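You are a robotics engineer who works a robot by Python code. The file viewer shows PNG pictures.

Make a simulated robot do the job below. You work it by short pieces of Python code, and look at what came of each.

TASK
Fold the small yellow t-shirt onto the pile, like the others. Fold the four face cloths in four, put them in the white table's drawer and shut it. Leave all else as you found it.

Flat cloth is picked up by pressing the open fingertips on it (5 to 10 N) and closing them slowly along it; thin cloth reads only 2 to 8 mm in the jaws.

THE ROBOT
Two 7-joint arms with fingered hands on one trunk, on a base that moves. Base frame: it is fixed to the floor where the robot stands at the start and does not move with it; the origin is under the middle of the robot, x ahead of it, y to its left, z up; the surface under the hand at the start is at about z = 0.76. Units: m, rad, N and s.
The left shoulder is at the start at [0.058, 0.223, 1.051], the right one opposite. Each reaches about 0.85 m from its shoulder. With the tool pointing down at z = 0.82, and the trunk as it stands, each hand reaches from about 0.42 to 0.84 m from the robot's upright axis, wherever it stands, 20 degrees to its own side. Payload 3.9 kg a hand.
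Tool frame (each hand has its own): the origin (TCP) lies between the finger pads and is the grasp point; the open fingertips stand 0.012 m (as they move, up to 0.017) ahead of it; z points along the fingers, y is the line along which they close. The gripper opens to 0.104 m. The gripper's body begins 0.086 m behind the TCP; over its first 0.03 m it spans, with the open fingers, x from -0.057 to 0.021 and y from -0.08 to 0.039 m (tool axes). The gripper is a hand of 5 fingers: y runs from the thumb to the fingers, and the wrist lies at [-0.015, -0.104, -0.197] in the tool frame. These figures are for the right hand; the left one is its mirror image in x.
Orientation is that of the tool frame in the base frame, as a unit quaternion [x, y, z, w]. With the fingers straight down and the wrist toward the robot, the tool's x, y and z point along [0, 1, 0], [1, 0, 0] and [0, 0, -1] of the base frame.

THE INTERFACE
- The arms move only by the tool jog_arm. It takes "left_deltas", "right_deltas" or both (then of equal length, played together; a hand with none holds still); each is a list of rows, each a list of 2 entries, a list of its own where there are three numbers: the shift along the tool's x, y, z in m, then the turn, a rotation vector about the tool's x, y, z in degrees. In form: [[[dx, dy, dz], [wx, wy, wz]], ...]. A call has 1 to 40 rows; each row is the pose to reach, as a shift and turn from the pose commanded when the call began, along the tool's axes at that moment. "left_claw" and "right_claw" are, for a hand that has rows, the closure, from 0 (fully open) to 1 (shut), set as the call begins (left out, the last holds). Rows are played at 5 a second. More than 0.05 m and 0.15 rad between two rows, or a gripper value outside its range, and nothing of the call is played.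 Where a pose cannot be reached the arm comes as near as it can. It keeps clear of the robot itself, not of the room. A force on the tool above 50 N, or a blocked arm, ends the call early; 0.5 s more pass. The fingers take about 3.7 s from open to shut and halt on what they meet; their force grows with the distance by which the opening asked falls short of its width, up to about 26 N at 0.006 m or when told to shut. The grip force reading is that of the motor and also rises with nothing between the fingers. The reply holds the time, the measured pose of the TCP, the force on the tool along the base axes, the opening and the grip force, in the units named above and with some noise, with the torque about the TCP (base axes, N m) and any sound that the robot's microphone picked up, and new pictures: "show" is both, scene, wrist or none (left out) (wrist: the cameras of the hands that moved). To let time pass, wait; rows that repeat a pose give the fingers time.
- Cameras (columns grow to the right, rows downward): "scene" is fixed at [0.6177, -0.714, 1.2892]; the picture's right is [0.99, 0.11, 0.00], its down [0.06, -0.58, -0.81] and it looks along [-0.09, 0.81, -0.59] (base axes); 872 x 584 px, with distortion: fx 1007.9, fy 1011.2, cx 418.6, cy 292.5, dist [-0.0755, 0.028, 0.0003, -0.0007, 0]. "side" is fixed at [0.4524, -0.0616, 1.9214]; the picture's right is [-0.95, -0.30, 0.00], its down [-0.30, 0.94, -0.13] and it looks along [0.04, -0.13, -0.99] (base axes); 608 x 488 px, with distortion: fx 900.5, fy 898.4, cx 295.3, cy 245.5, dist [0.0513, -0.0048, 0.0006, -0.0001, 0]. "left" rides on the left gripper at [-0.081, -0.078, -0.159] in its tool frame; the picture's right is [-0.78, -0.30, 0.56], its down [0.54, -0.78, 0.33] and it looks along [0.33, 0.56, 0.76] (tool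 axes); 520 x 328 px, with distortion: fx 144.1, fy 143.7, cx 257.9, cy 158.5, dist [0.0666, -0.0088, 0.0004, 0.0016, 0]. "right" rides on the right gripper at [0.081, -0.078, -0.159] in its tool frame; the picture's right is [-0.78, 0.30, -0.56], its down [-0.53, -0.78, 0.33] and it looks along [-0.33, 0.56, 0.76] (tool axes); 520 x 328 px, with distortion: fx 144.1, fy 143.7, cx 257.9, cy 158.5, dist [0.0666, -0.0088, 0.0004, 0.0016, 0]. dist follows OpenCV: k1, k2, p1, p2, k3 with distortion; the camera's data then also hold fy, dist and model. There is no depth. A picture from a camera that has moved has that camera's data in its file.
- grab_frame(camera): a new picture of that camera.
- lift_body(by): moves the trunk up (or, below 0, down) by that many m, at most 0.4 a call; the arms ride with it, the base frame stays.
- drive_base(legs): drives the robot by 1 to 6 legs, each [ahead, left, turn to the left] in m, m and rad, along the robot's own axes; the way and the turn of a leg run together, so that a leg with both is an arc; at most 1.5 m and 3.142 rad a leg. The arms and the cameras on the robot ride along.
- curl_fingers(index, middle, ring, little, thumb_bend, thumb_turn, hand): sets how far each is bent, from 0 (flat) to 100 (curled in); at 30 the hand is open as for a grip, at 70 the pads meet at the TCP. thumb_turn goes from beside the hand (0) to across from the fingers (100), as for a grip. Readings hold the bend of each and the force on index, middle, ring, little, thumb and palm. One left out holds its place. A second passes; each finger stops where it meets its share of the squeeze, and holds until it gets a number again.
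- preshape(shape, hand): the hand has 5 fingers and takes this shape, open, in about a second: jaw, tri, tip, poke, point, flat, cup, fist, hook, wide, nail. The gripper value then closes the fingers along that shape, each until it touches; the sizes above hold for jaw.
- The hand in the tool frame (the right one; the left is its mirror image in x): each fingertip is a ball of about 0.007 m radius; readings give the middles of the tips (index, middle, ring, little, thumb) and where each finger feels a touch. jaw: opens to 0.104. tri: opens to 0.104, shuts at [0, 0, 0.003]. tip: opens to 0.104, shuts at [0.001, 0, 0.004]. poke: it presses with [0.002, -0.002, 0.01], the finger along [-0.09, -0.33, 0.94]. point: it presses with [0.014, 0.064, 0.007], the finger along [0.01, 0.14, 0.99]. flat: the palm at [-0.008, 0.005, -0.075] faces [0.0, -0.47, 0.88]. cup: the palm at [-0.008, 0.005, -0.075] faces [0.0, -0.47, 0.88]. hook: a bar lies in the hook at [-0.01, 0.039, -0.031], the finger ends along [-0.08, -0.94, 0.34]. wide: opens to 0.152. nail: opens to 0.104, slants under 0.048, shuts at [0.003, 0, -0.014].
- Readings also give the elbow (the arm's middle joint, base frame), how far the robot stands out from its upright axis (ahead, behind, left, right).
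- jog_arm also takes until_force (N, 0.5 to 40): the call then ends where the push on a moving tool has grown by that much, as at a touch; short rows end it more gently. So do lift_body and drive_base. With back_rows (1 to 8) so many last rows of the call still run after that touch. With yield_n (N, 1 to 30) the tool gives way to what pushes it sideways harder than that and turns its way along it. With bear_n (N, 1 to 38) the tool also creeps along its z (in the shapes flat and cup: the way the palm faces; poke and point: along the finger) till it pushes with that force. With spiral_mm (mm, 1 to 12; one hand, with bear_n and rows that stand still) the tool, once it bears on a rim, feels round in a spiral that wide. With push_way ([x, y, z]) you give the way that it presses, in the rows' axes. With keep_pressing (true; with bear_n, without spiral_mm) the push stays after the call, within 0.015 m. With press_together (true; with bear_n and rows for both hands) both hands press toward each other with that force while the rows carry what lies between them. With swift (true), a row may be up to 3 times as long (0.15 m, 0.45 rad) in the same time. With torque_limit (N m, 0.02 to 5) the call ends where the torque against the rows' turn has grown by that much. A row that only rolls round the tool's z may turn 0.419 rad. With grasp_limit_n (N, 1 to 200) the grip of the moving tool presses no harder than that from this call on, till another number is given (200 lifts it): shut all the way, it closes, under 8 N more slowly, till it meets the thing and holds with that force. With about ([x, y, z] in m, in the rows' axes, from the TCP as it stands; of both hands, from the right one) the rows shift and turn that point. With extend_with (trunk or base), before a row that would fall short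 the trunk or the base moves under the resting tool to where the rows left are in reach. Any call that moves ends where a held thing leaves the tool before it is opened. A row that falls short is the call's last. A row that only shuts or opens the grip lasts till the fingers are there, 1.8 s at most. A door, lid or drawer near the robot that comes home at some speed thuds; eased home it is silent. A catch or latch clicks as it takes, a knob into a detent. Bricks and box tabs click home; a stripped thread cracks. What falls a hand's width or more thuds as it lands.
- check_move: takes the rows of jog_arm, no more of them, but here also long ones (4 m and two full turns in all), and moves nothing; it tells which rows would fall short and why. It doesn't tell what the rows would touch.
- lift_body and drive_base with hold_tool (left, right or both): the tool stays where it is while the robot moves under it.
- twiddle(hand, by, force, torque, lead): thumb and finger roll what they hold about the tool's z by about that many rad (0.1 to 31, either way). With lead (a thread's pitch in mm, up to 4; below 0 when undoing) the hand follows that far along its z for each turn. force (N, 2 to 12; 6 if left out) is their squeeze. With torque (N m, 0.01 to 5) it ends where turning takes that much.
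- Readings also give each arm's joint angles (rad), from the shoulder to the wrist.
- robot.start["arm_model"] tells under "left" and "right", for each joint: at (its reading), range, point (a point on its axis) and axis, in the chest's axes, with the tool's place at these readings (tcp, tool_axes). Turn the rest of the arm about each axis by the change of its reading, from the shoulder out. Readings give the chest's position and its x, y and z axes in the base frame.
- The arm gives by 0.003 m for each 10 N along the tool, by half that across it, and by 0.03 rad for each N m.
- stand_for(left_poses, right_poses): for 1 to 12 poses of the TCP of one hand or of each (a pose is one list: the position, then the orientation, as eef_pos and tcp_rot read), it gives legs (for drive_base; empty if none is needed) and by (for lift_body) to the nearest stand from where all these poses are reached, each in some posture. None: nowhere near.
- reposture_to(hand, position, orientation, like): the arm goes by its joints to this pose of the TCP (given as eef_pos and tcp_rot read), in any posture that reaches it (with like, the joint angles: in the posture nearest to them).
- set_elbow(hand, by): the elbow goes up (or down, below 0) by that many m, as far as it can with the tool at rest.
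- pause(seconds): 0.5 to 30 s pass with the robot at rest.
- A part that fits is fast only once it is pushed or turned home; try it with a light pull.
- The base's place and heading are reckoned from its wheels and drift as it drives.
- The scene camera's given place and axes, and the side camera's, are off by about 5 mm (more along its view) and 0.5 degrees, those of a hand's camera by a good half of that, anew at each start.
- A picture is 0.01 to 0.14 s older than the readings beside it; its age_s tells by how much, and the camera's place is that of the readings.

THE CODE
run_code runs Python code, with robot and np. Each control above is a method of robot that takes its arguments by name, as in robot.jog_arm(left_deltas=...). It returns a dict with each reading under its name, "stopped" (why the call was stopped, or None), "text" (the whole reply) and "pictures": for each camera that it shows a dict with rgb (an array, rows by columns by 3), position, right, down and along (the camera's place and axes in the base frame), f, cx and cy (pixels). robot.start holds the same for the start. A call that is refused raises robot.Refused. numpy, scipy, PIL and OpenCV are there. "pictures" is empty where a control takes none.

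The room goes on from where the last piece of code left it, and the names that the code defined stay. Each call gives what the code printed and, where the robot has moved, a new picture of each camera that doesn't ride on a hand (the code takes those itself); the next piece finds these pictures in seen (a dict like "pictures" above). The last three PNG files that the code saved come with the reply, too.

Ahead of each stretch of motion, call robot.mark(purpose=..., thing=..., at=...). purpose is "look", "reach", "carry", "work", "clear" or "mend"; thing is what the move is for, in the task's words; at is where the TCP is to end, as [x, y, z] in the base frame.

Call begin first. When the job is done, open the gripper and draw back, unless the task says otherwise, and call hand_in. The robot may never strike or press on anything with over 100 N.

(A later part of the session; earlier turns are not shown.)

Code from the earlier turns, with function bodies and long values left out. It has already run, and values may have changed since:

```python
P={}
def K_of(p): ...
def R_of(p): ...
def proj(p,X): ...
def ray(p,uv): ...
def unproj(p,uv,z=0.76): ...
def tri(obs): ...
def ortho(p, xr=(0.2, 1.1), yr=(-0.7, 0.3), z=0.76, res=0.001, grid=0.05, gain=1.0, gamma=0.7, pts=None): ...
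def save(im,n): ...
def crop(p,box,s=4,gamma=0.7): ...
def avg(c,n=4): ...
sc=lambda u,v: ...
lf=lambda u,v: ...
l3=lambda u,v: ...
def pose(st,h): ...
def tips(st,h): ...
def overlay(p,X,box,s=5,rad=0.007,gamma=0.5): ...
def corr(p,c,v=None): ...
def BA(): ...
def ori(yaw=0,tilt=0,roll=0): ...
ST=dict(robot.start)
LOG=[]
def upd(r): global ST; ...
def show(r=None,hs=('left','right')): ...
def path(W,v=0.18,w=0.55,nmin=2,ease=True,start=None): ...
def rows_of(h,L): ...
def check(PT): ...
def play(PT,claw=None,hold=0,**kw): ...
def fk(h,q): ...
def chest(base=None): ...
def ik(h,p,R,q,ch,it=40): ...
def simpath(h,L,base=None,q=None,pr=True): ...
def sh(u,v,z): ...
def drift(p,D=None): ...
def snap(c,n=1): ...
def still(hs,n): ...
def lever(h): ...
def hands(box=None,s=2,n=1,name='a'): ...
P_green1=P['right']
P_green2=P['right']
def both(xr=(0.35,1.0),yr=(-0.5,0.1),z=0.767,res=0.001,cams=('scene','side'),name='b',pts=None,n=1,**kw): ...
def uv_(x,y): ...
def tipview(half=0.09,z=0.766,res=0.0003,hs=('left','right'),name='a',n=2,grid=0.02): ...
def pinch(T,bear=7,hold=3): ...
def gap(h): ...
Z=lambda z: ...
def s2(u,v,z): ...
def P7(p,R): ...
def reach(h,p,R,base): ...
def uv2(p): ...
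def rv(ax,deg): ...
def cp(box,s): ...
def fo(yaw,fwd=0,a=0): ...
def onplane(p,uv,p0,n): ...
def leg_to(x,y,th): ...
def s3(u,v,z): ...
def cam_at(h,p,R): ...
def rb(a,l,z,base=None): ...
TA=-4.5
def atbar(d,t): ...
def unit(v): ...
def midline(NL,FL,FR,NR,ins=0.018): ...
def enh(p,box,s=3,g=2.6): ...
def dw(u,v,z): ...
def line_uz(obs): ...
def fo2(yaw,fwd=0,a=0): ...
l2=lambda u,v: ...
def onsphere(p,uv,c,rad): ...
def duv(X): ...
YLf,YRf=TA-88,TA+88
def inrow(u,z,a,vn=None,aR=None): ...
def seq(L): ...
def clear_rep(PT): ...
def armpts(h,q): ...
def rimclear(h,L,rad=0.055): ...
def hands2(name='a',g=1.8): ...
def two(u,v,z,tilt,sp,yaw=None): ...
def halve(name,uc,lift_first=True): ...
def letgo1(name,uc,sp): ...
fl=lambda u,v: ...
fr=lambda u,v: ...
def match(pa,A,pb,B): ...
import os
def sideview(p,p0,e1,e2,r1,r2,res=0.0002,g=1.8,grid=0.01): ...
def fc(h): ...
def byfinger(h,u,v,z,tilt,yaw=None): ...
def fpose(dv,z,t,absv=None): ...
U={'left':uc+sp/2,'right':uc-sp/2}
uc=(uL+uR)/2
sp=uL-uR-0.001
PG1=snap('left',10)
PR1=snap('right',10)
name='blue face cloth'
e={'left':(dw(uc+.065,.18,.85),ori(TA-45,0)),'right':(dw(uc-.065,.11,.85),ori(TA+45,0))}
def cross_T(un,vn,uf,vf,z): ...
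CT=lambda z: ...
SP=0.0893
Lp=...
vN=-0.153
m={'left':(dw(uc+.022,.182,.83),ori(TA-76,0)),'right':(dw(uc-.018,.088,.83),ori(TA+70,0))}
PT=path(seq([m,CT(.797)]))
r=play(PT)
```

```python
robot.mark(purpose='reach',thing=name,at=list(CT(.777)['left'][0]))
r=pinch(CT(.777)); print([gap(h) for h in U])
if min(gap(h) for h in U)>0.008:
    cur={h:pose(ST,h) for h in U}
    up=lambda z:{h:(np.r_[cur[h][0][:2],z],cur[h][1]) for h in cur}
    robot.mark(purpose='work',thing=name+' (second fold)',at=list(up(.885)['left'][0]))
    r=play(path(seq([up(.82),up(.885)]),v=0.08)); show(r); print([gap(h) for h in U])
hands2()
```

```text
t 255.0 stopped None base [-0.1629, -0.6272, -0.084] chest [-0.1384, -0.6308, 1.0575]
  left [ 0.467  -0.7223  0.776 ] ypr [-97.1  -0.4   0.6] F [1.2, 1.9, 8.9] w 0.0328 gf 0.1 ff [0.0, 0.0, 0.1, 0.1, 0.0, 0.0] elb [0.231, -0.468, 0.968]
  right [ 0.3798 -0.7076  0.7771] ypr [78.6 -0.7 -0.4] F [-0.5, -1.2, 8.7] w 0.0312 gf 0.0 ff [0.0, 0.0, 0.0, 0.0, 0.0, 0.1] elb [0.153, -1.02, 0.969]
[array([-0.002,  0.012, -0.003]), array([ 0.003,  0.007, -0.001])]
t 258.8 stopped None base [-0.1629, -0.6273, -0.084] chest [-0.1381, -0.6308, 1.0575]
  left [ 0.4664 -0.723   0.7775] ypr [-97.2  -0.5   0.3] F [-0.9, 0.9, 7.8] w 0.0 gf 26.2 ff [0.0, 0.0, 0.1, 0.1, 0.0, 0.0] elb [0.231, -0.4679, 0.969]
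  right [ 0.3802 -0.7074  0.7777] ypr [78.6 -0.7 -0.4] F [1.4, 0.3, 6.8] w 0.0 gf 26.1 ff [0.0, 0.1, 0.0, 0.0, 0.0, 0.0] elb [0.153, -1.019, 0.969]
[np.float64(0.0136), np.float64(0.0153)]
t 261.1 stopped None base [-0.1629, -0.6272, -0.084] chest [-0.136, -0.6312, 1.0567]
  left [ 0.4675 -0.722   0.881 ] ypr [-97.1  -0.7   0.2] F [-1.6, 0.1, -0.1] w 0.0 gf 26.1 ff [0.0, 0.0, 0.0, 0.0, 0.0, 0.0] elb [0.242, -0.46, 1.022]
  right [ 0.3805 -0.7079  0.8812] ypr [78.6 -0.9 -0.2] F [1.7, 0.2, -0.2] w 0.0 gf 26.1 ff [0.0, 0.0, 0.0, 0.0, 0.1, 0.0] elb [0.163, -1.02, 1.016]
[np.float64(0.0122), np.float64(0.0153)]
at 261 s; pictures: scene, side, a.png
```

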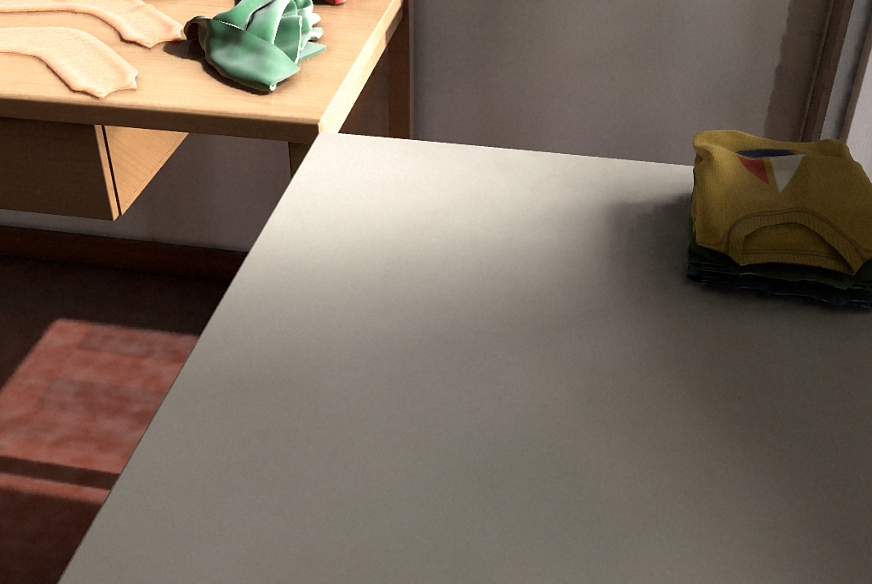

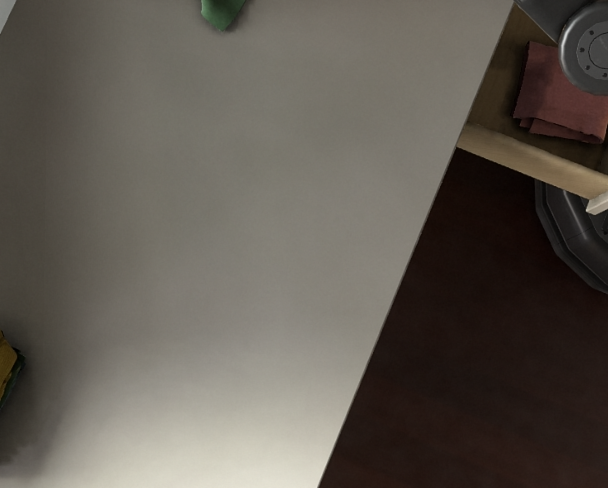

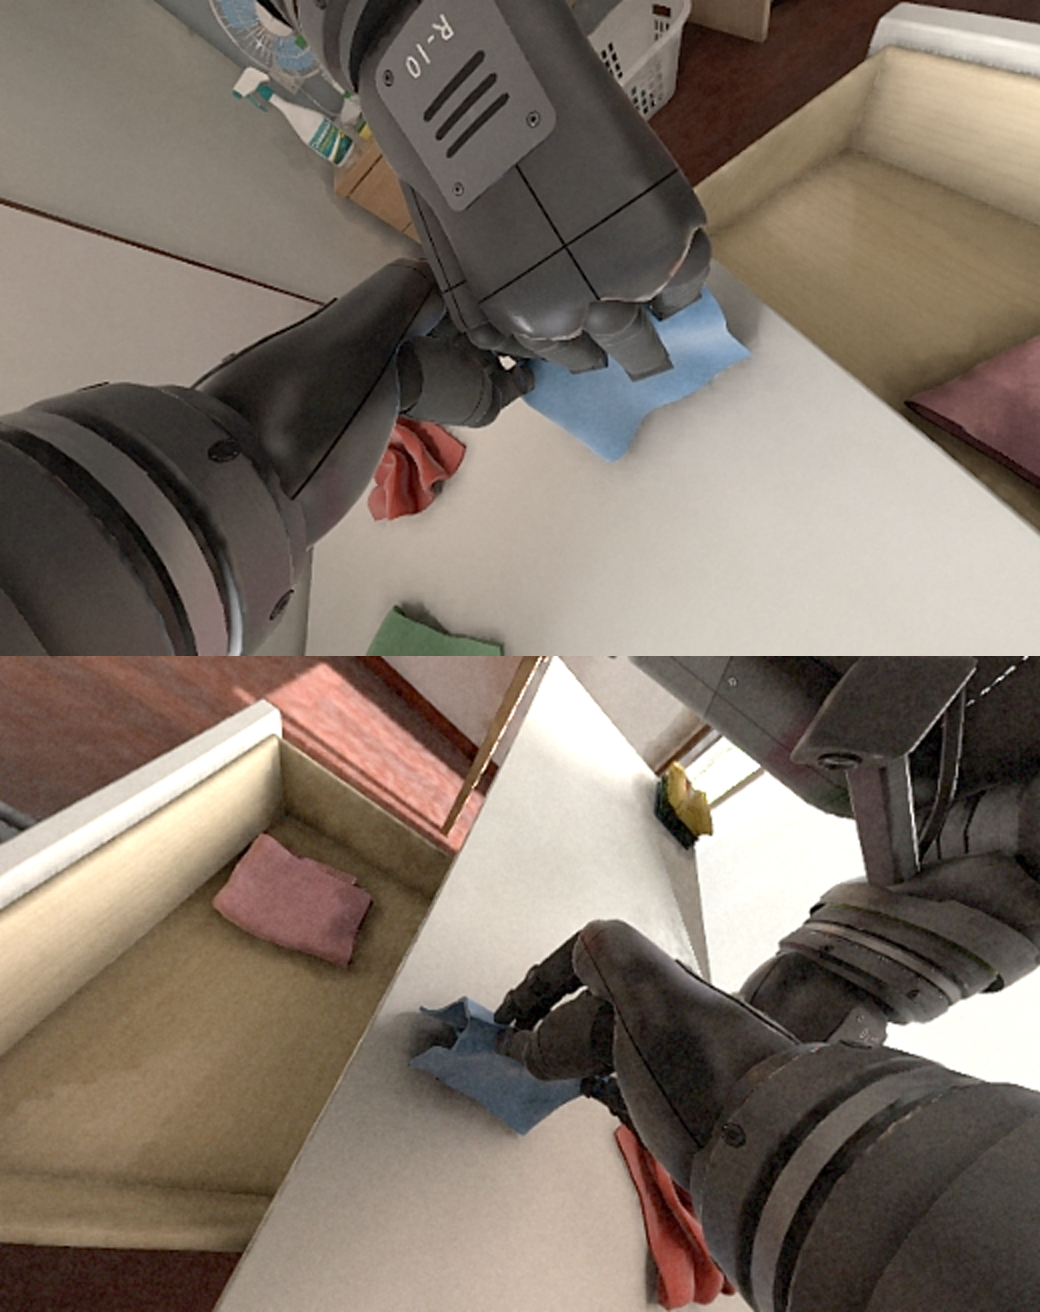

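```python
P['right']=snap('right',6); save(enh(P['right'],(190,150,320,260),s=8,g=2.2),'b')
SP=float(np.linalg.norm(pose(ST,'left')[0]-pose(ST,'right')[0])); print(SP)
L=[inrow(-.10,.897,-2,vn=.045),inrow(-.19,.897,-6,vn=-.06),inrow(-.275,.875,-12,vn=-.135),inrow(-.297,.835,-15),inrow(-.297,.79,-15)]
PT=path(seq(L),v=0.14)
robot.mark(purpose='carry',thing=name,at=list(L[-1]['left'][0]))
r=play(PT); show(r); print([gap(h) for h in U])
hands2()
```

```text
0.08813540718689625
t 265.8 stopped None base [-0.1629, -0.6273, -0.084] chest [-0.1383, -0.6328, 1.0567]
  left [ 0.2065 -0.9367  0.7895] ypr [-92.4  15.2  -0.5] F [-1.0, -0.2, 0.3] w 0.0 gf 26.2 ff [0.0, 0.1, 0.1, 0.0, 0.0, 0.0] elb [0.226, -0.48, 0.96]
  right [ 0.1198 -0.9289  0.7901] ypr [ 83.7 -14.9  -0.2] F [1.5, 0.4, -0.1] w 0.0 gf 25.5 ff [0.0, 0.0, 0.1, 0.0, 0.0, 0.0] elb [-0.095, -1.183, 1.034]
[np.float64(0.0109), np.float64(0.0156)]
at 266 s; pictures: scene, side, b.png, a.png
```

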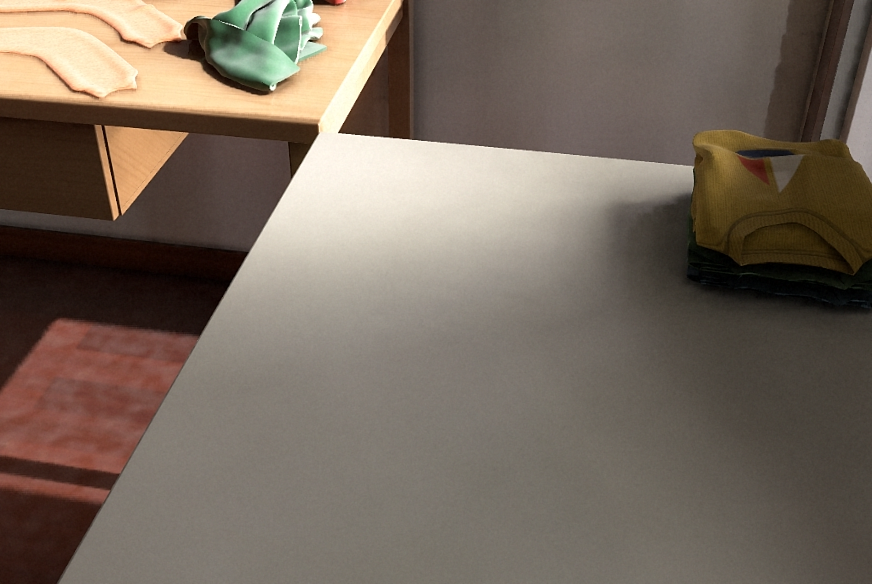

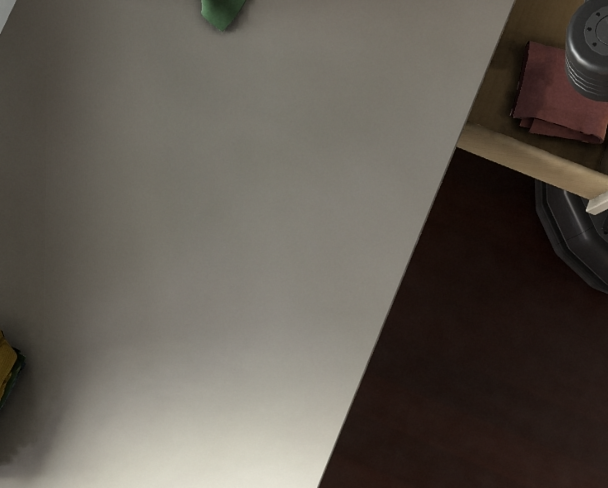

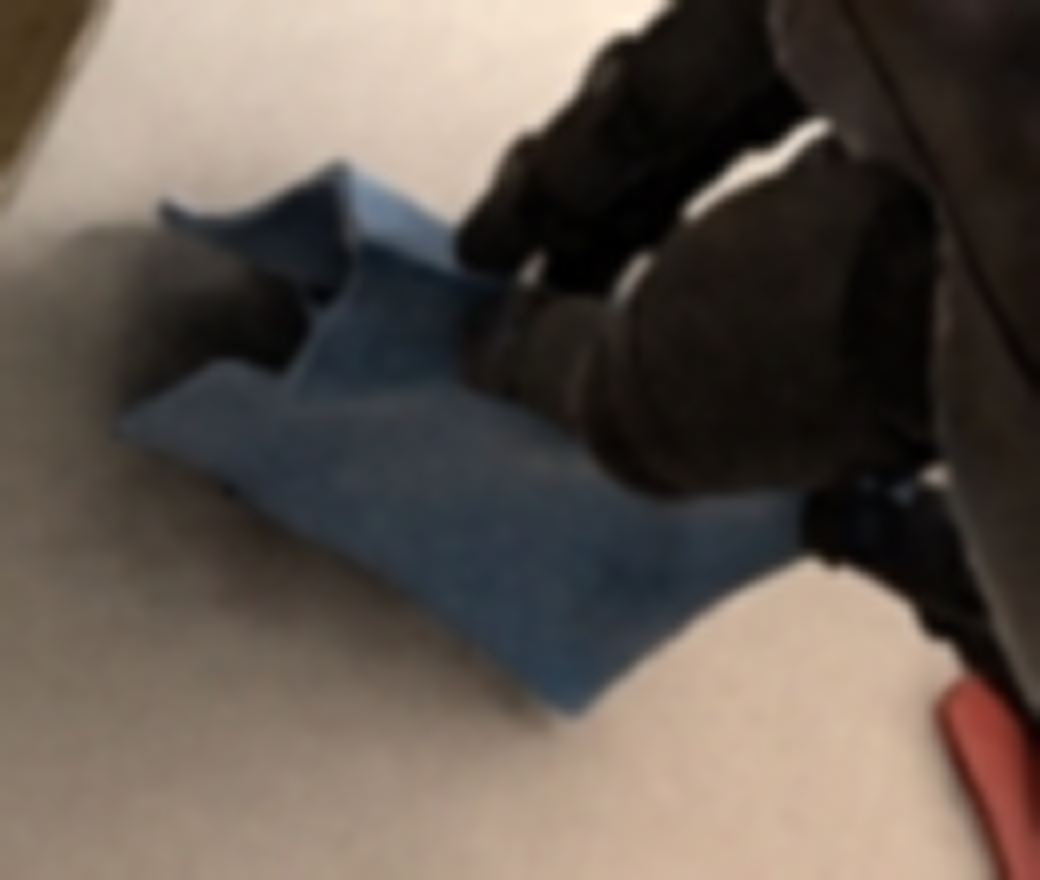

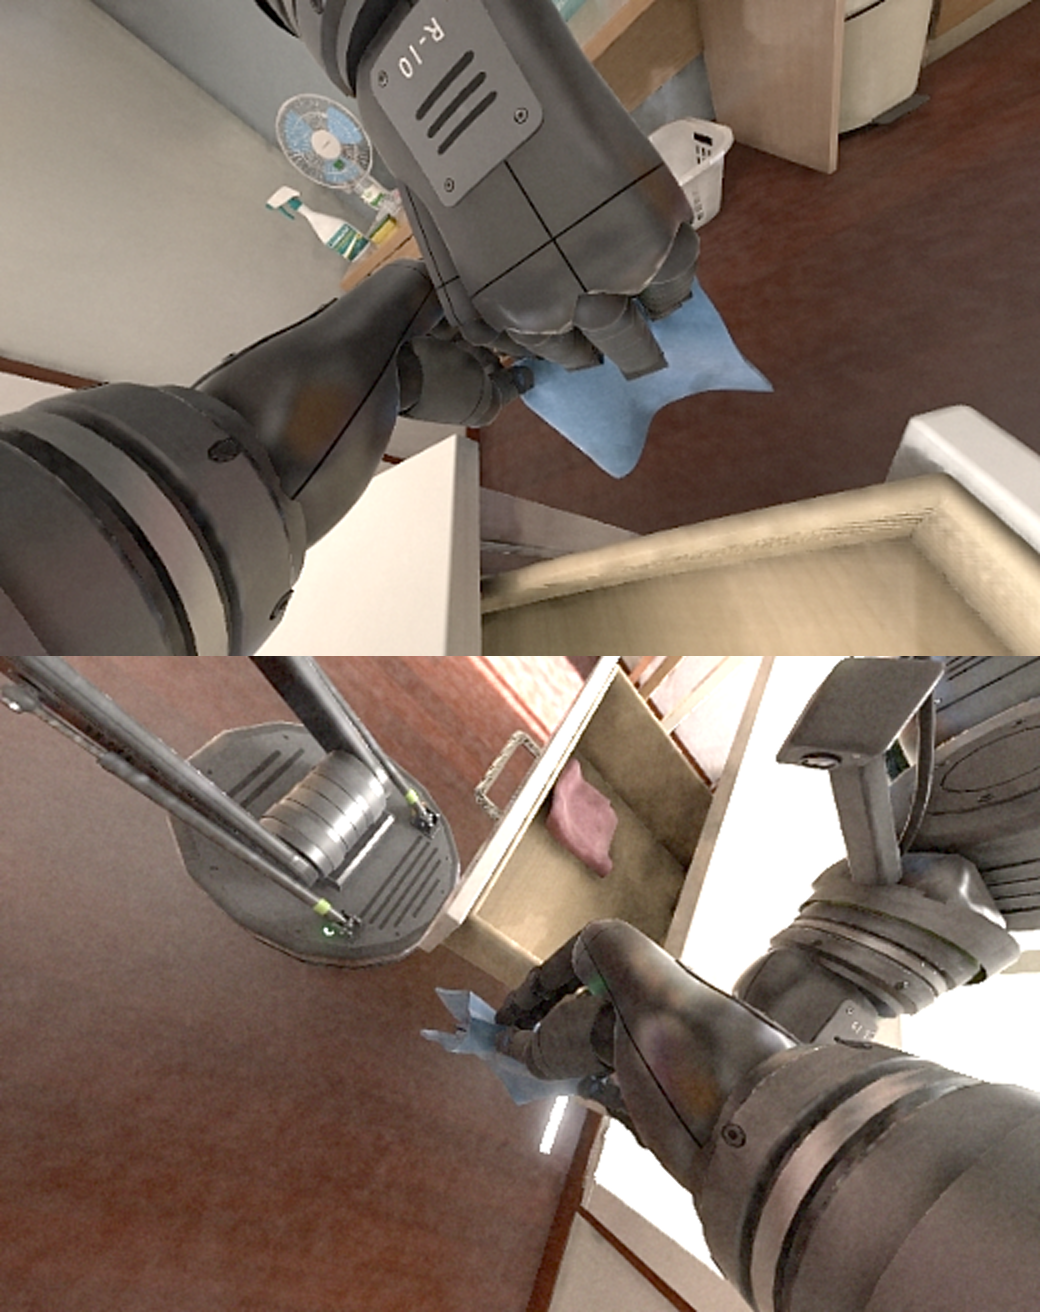

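```python
print(duv(onsphere(P['left'],np.array([[386,195.]]),pose(ST,'right')[0],0.12)) if True else '')
L=[inrow(-.23,.755,-20,vn=-.146),inrow(-.16,.73,-22,vn=-.148),inrow(-.10,.69,-22,vn=-.151),inrow(-.068,.658,-18),inrow(-.045,.633,-14)]
PT=path(seq(L),v=0.09)
robot.mark(purpose='carry',thing=name+' (into the drawer)',at=list(L[-1]['left'][0]))
r=play(PT); show(r); print([gap(h) for h in U])
hands2(g=2.2)
```

```text
[[-0.275 -0.188  0.677]]
t 270.8 stopped None base [-0.1629, -0.6273, -0.084] chest [-0.1381, -0.6302, 1.0572]
  left [ 0.2266 -0.6829  0.6339] ypr [-92.3  13.9  -0.6] F [-1.1, -0.8, 1.7] w 0.0 gf 26.3 ff [0.0, 0.0, 0.0, 0.1, 0.1, 0.0] elb [0.171, -0.261, 0.905]
  right [ 0.141  -0.6778  0.6335] ypr [ 83.5 -14.3  -0.6] F [1.3, 0.7, 1.0] w 0.0 gf 25.6 ff [0.0, 0.1, 0.1, 0.0, 0.0, 0.0] elb [0.097, -1.029, 0.875]
[np.float64(0.0101), np.float64(0.0148)]
at 271 s; pictures: scene, side, a.png
```

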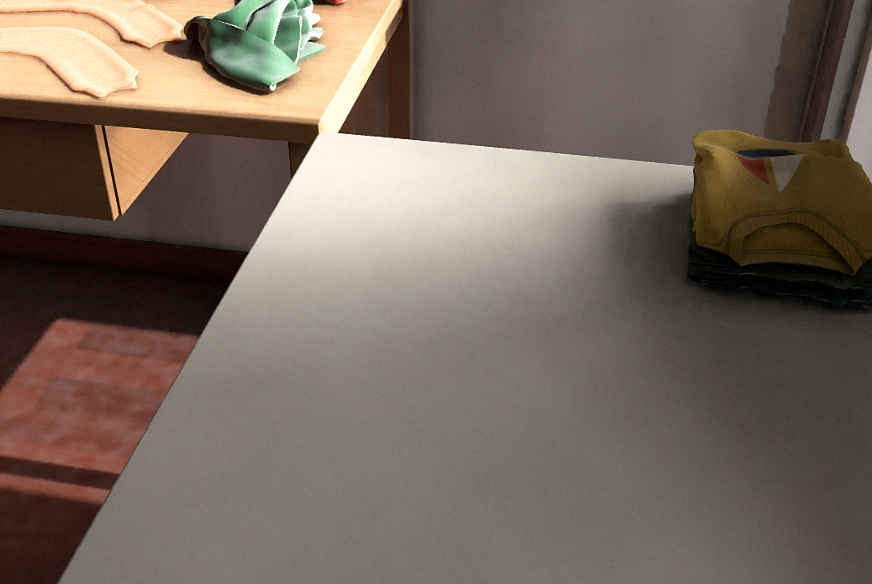

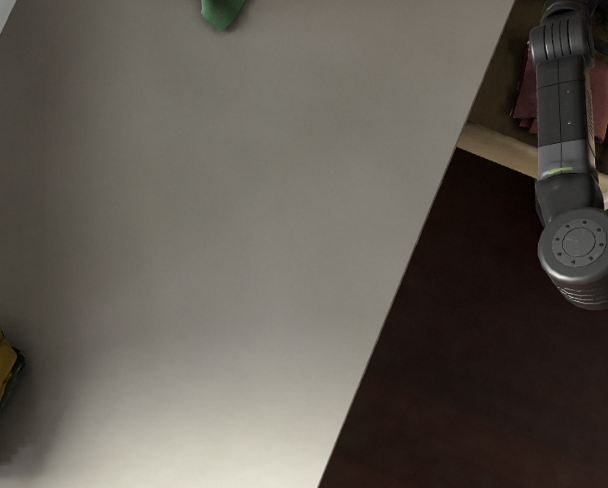

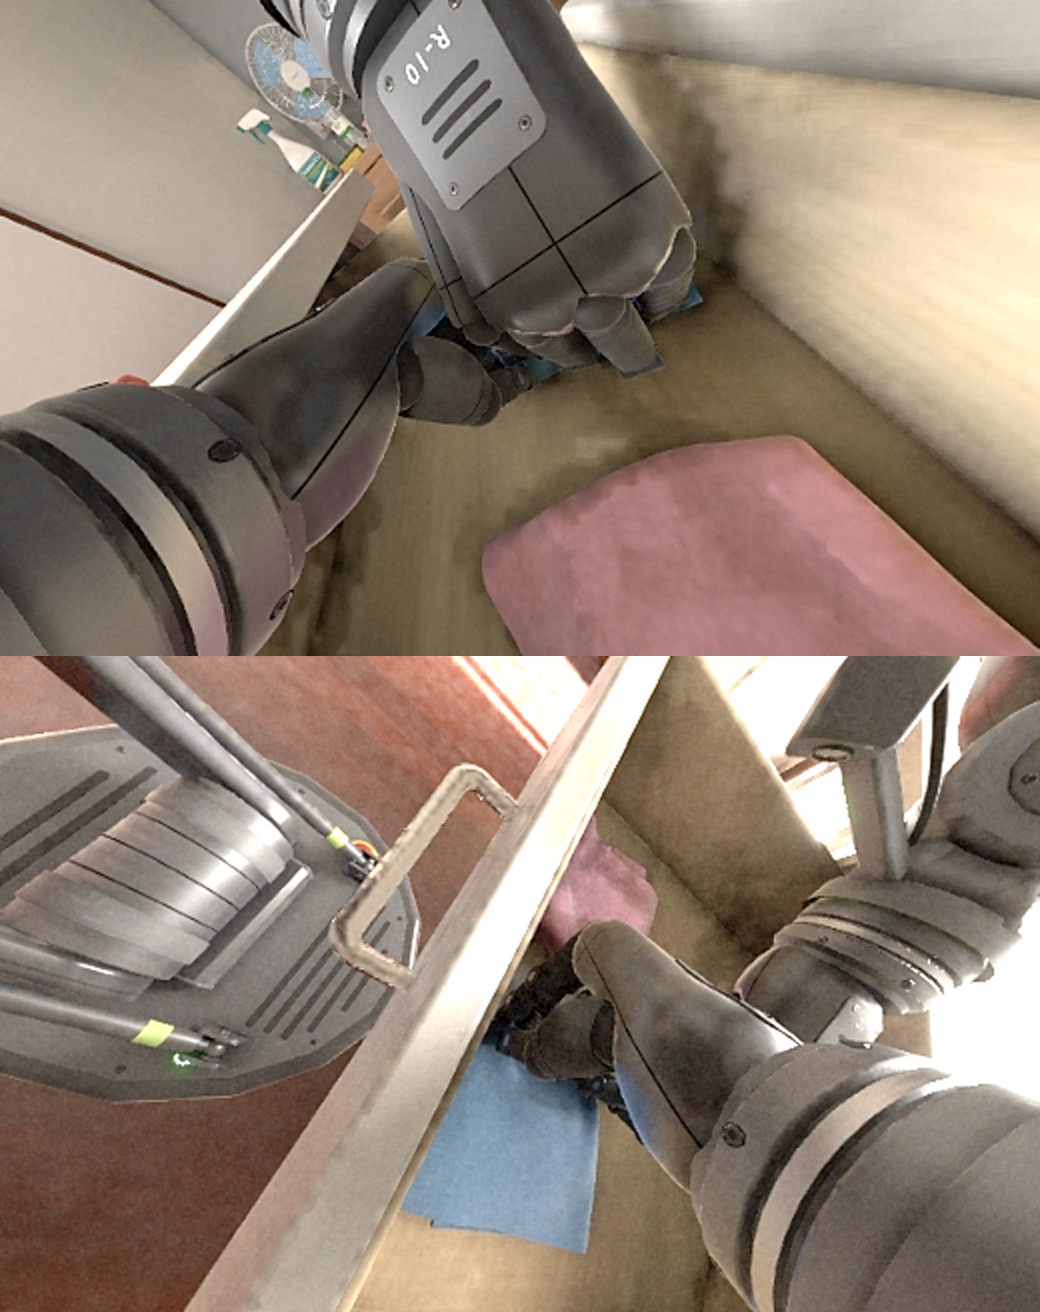

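```python
robot.mark(purpose='clear',thing=name,at=list(inrow(0,.80,0)['left'][0]))
r=play(path(seq([inrow(-.041,.637,-13)]),nmin=4,ease=False),claw=0.76)
r=play(path(seq([inrow(-.028,.66,-10),inrow(-.02,.72,-4),inrow(-.01,.80,0,vn=-.14)]),v=0.13),claw=0.66); show(r)
hands2(g=2.2)
both(xr=(0.06,0.34),yr=(-0.88,-0.42),z=0.628,res=0.0007,cams=('left','right'),name='b',n=3,gain=2.0,grid=0.02)
```

```text
t 275.0 stopped None base [-0.1629, -0.6273, -0.084] chest [-0.1375, -0.6302, 1.0569]
  left [ 0.2433 -0.6511  0.7996] ypr [-92.5  -0.2  -0. ] F [0.4, 0.2, -0.3] w 0.0338 gf 0.0 ff [0.0, 0.0, 0.0, 0.1, 0.0, 0.1] elb [0.203, -0.2509, 1.019]
  right [ 0.1559 -0.6442  0.8004] ypr [83.3 -0.   0.1] F [0.1, -0.2, 0.1] w 0.0348 gf 0.1 ff [0.0, 0.1, 0.0, 0.0, 0.1, 0.0] elb [0.124, -1.044, 0.935]
at 275 s; pictures: scene, side, a.png, b.png
```

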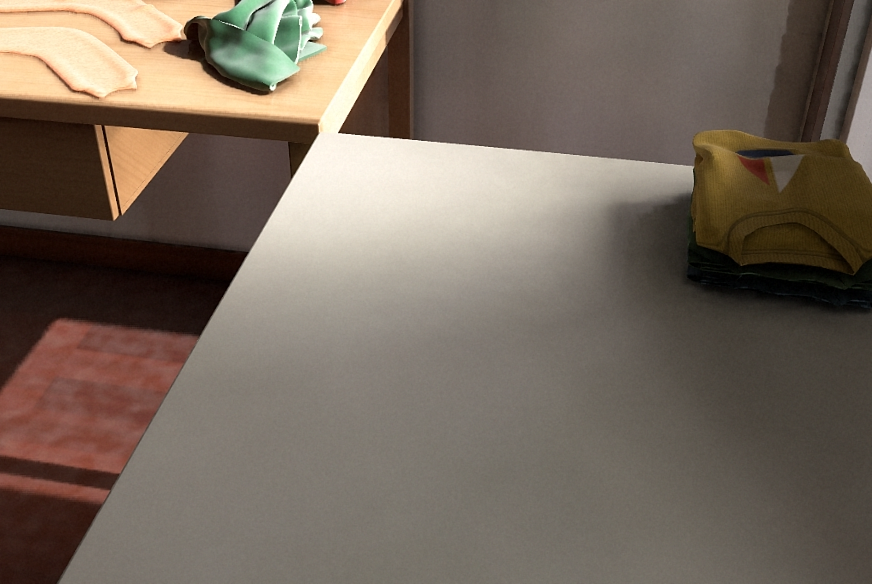

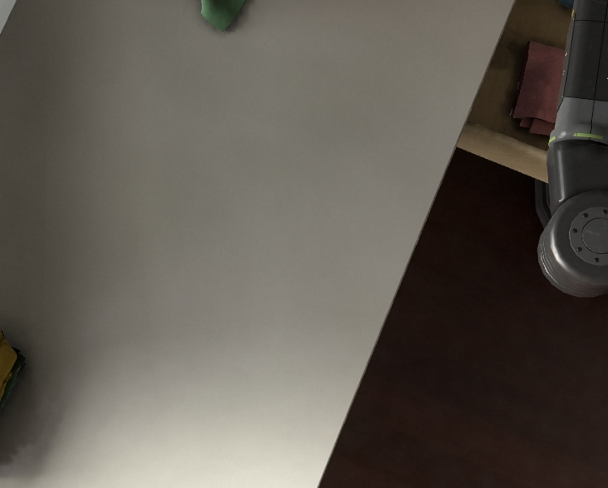

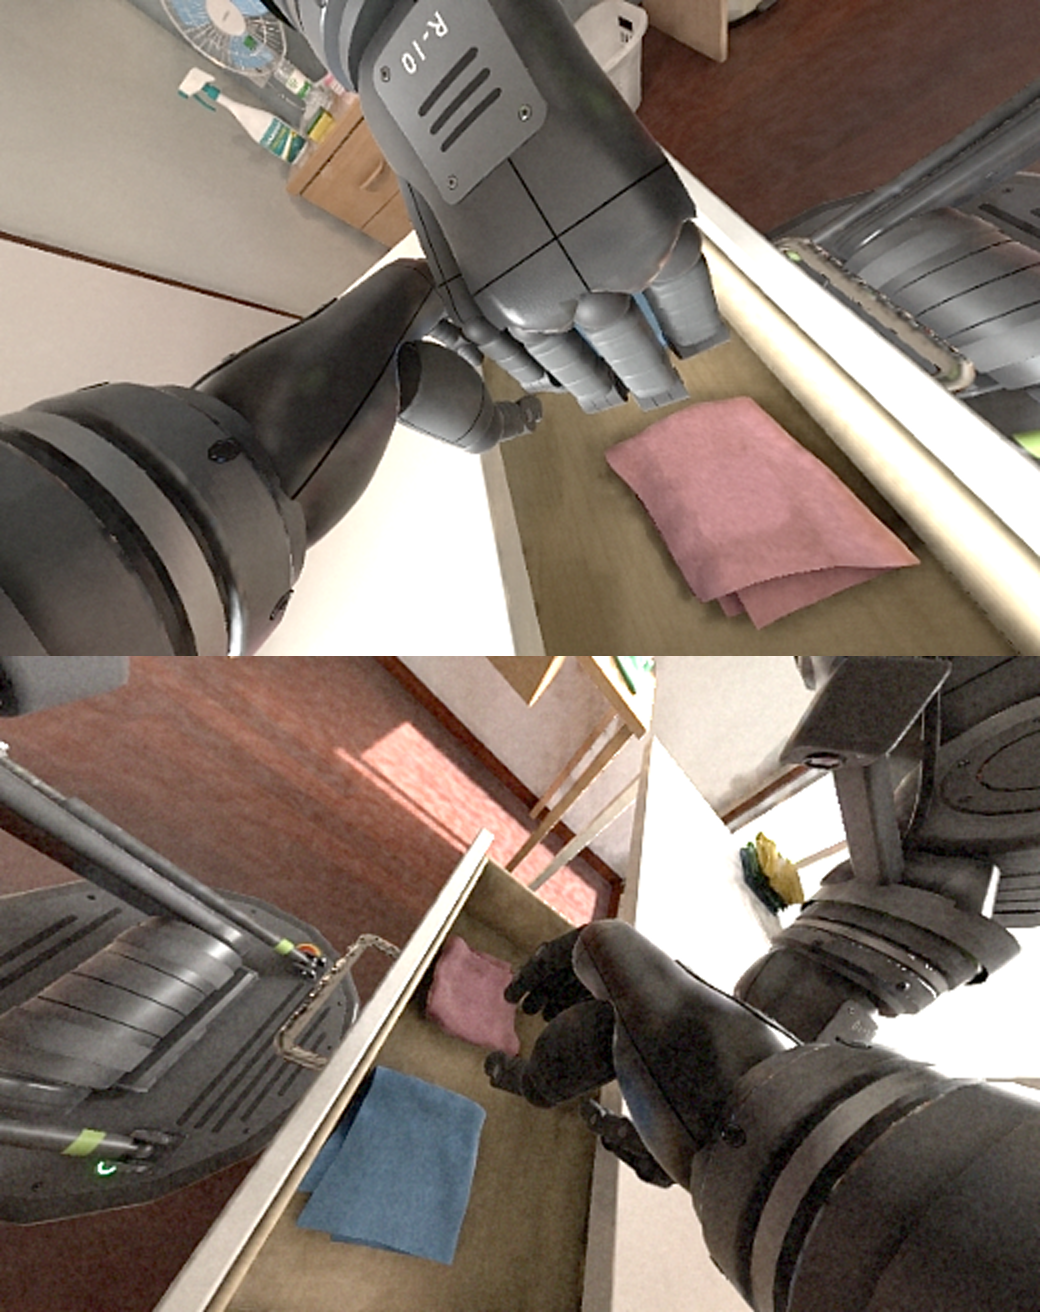

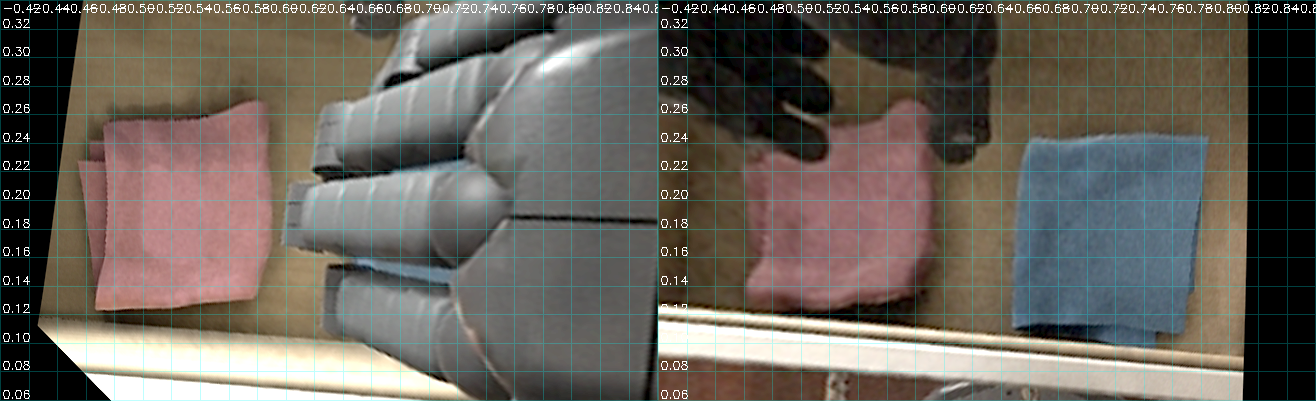

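```python
print(PG1['position'],PR1['position'])
a=enh(PG1,(100,10,205,170),s=7,g=1.9)
b=ortho(PG1,(0.60,0.90),(-0.70,-0.40),0.772,0.0003,grid=0.02,gain=1.7)
H_=max(a.shape[0],b.shape[0]); pad=lambda i:np.pad(i,((0,H_-i.shape[0]),(0,0),(0,0)))
save(np.hstack([pad(a),pad(b)]),'a')
a=enh(PR1,(255,0,400,110),s=7,g=1.6)
b=ortho(PR1,(0.60,0.86),(-0.95,-0.69),0.772,0.0003,grid=0.02,gain=1.5)
H_=max(a.shape[0],b.shape[0])
save(np.hstack([pad(a),pad(b)]),'b')
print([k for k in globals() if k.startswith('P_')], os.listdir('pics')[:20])
```

```text
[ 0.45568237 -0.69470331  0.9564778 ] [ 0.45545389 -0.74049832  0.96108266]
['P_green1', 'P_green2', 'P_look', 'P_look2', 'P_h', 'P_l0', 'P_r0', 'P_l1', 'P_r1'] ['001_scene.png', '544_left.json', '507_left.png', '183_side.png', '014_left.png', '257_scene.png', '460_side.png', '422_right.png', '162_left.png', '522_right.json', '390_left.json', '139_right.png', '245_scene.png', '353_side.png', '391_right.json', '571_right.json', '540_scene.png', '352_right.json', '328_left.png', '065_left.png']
at 275 s; pictures: a.png, b.png
```

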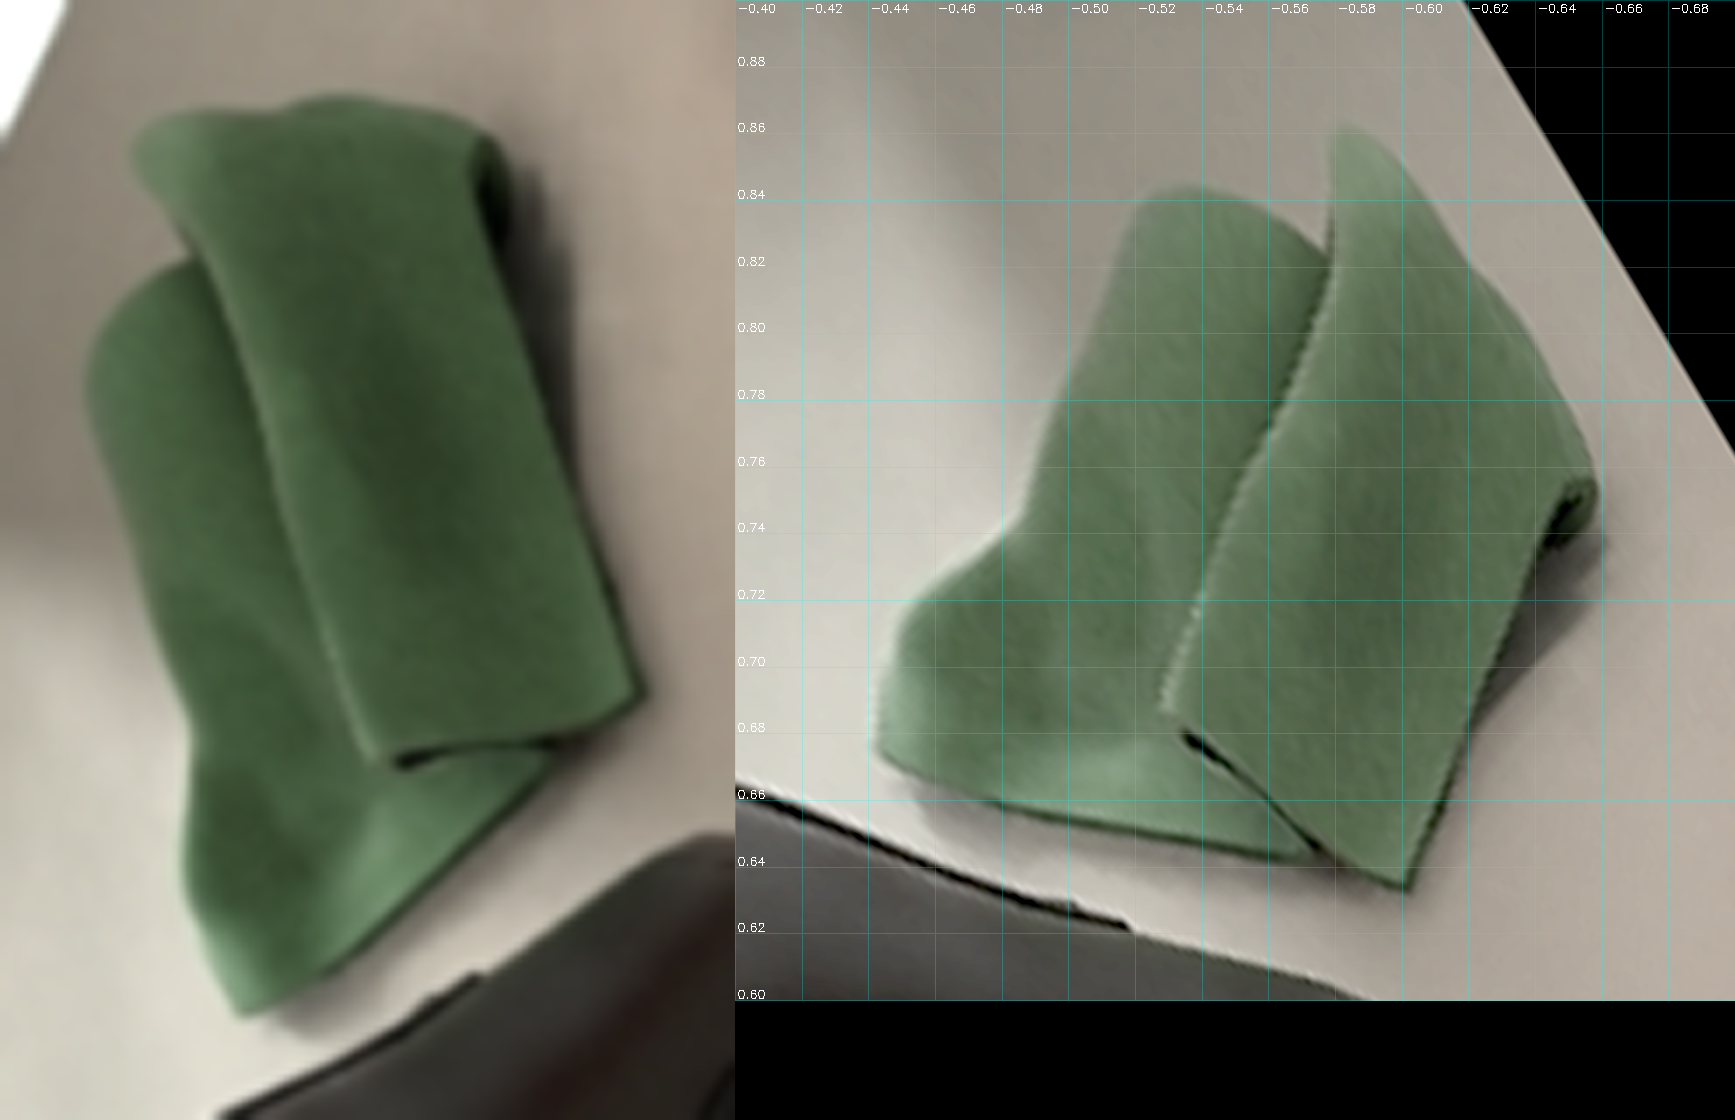

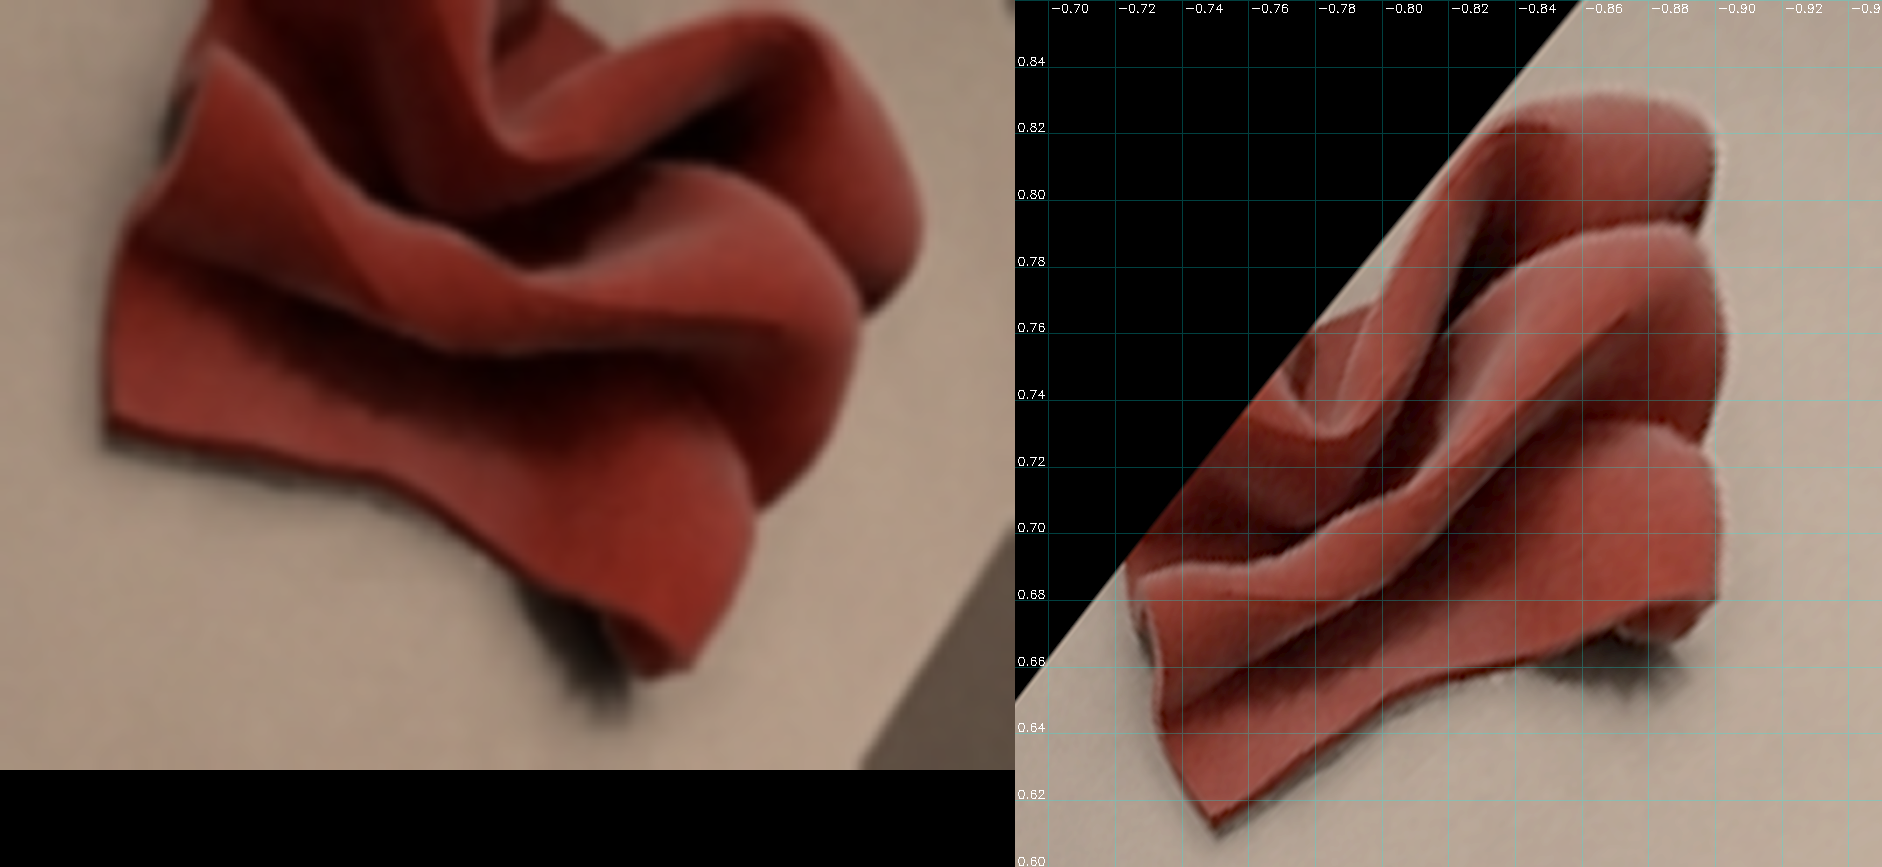

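```python
P['side']=snap('side',10)
a=enh(P['side'],(185,0,265,45),s=12,g=1.6)
ims=[]
for p in (P_green1,P_green2):
    p=p if 'rgb' in p else p['right']
    print(p['position'])
    ims.append(ortho(p,(0.60,0.88),(-0.68,-0.40),0.772,0.00058,grid=0.02,gain=1.5)[:480,:480])
save(np.vstack([a,np.hstack(ims)]),'a')
print(sorted(set((tuple(np.round(l['chest position'],2)),tuple(np.round(l['robot x, y, heading'],2))) for l in LOG if 'chest position' in l))[:60])
far={'left':(np.array([0.68,-0.46,0.775]),ori(-10,5)),'right':(np.array([0.65,-0.59,0.775]),ori(0,5))}
near=two(0.0,.006,.775,36,.21); near2=two(0.0,-.025,.89,4,.21)
print(robot.stand_for(left_poses=[P7(*far['left']),P7(*near['left']),P7(*near2['left'])],right_poses=[P7(*far['right']),P7(*near['right']),P7(*near2['right'])]))
print(robot.stand_for(left_poses=[P7(*far['left'])],right_poses=[P7(*far['right'])]))
```

```text
[ 0.63409464 -0.27557446  1.06780457]
[ 0.52384406 -0.26967242  1.0414395 ]
[((np.float64(-0.14), np.float64(-0.63), np.float64(1.06)), (np.float64(-0.16), np.float64(-0.63), np.float64(-0.08))), ((np.float64(-0.14), np.float64(-0.39), np.float64(1.06)), (np.float64(-0.16), np.float64(-0.39), np.float64(-0.08))), ((np.float64(-0.14), np.float64(-0.39), np.float64(1.06)), (np.float64(-0.16), np.float64(-0.39), np.float64(-0.07))), ((np.float64(-0.13), np.float64(-0.39), np.float64(1.06)), (np.float64(-0.16), np.float64(-0.39), np.float64(-0.07))), ((np.float64(0.02), np.float64(-0.15), np.float64(1.06)), (np.float64(-0.0), np.float64(-0.15), np.float64(-0.09))), ((np.float64(0.06), np.float64(-0.15), np.float64(1.06)), (np.float64(0.04), np.float64(-0.14), np.float64(-0.08))), ((np.float64(0.06), np.float64(-0.07), np.float64(1.06)), (np.float64(0.05), np.float64(-0.07), np.float64(-0.03))), ((np.float64(0.23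), np.float64(0.02), np.float64(1.06)), (np.float64(0.21), np.float64(0.02), np.float64(-0.02)))]
{'stopped': None, 'text': 'legs: None\nby: None', 'legs': None, 'by': None, 'pictures': {}}
{'stopped': None, 'text': 'legs: [[0.15, 0.15, 0.0]]\nby: 0.0', 'legs': [[0.15, 0.15, 0.0]], 'by': 0.0, 'pictures': {}}
at 275 s; pictures: scene, side, a.png
```

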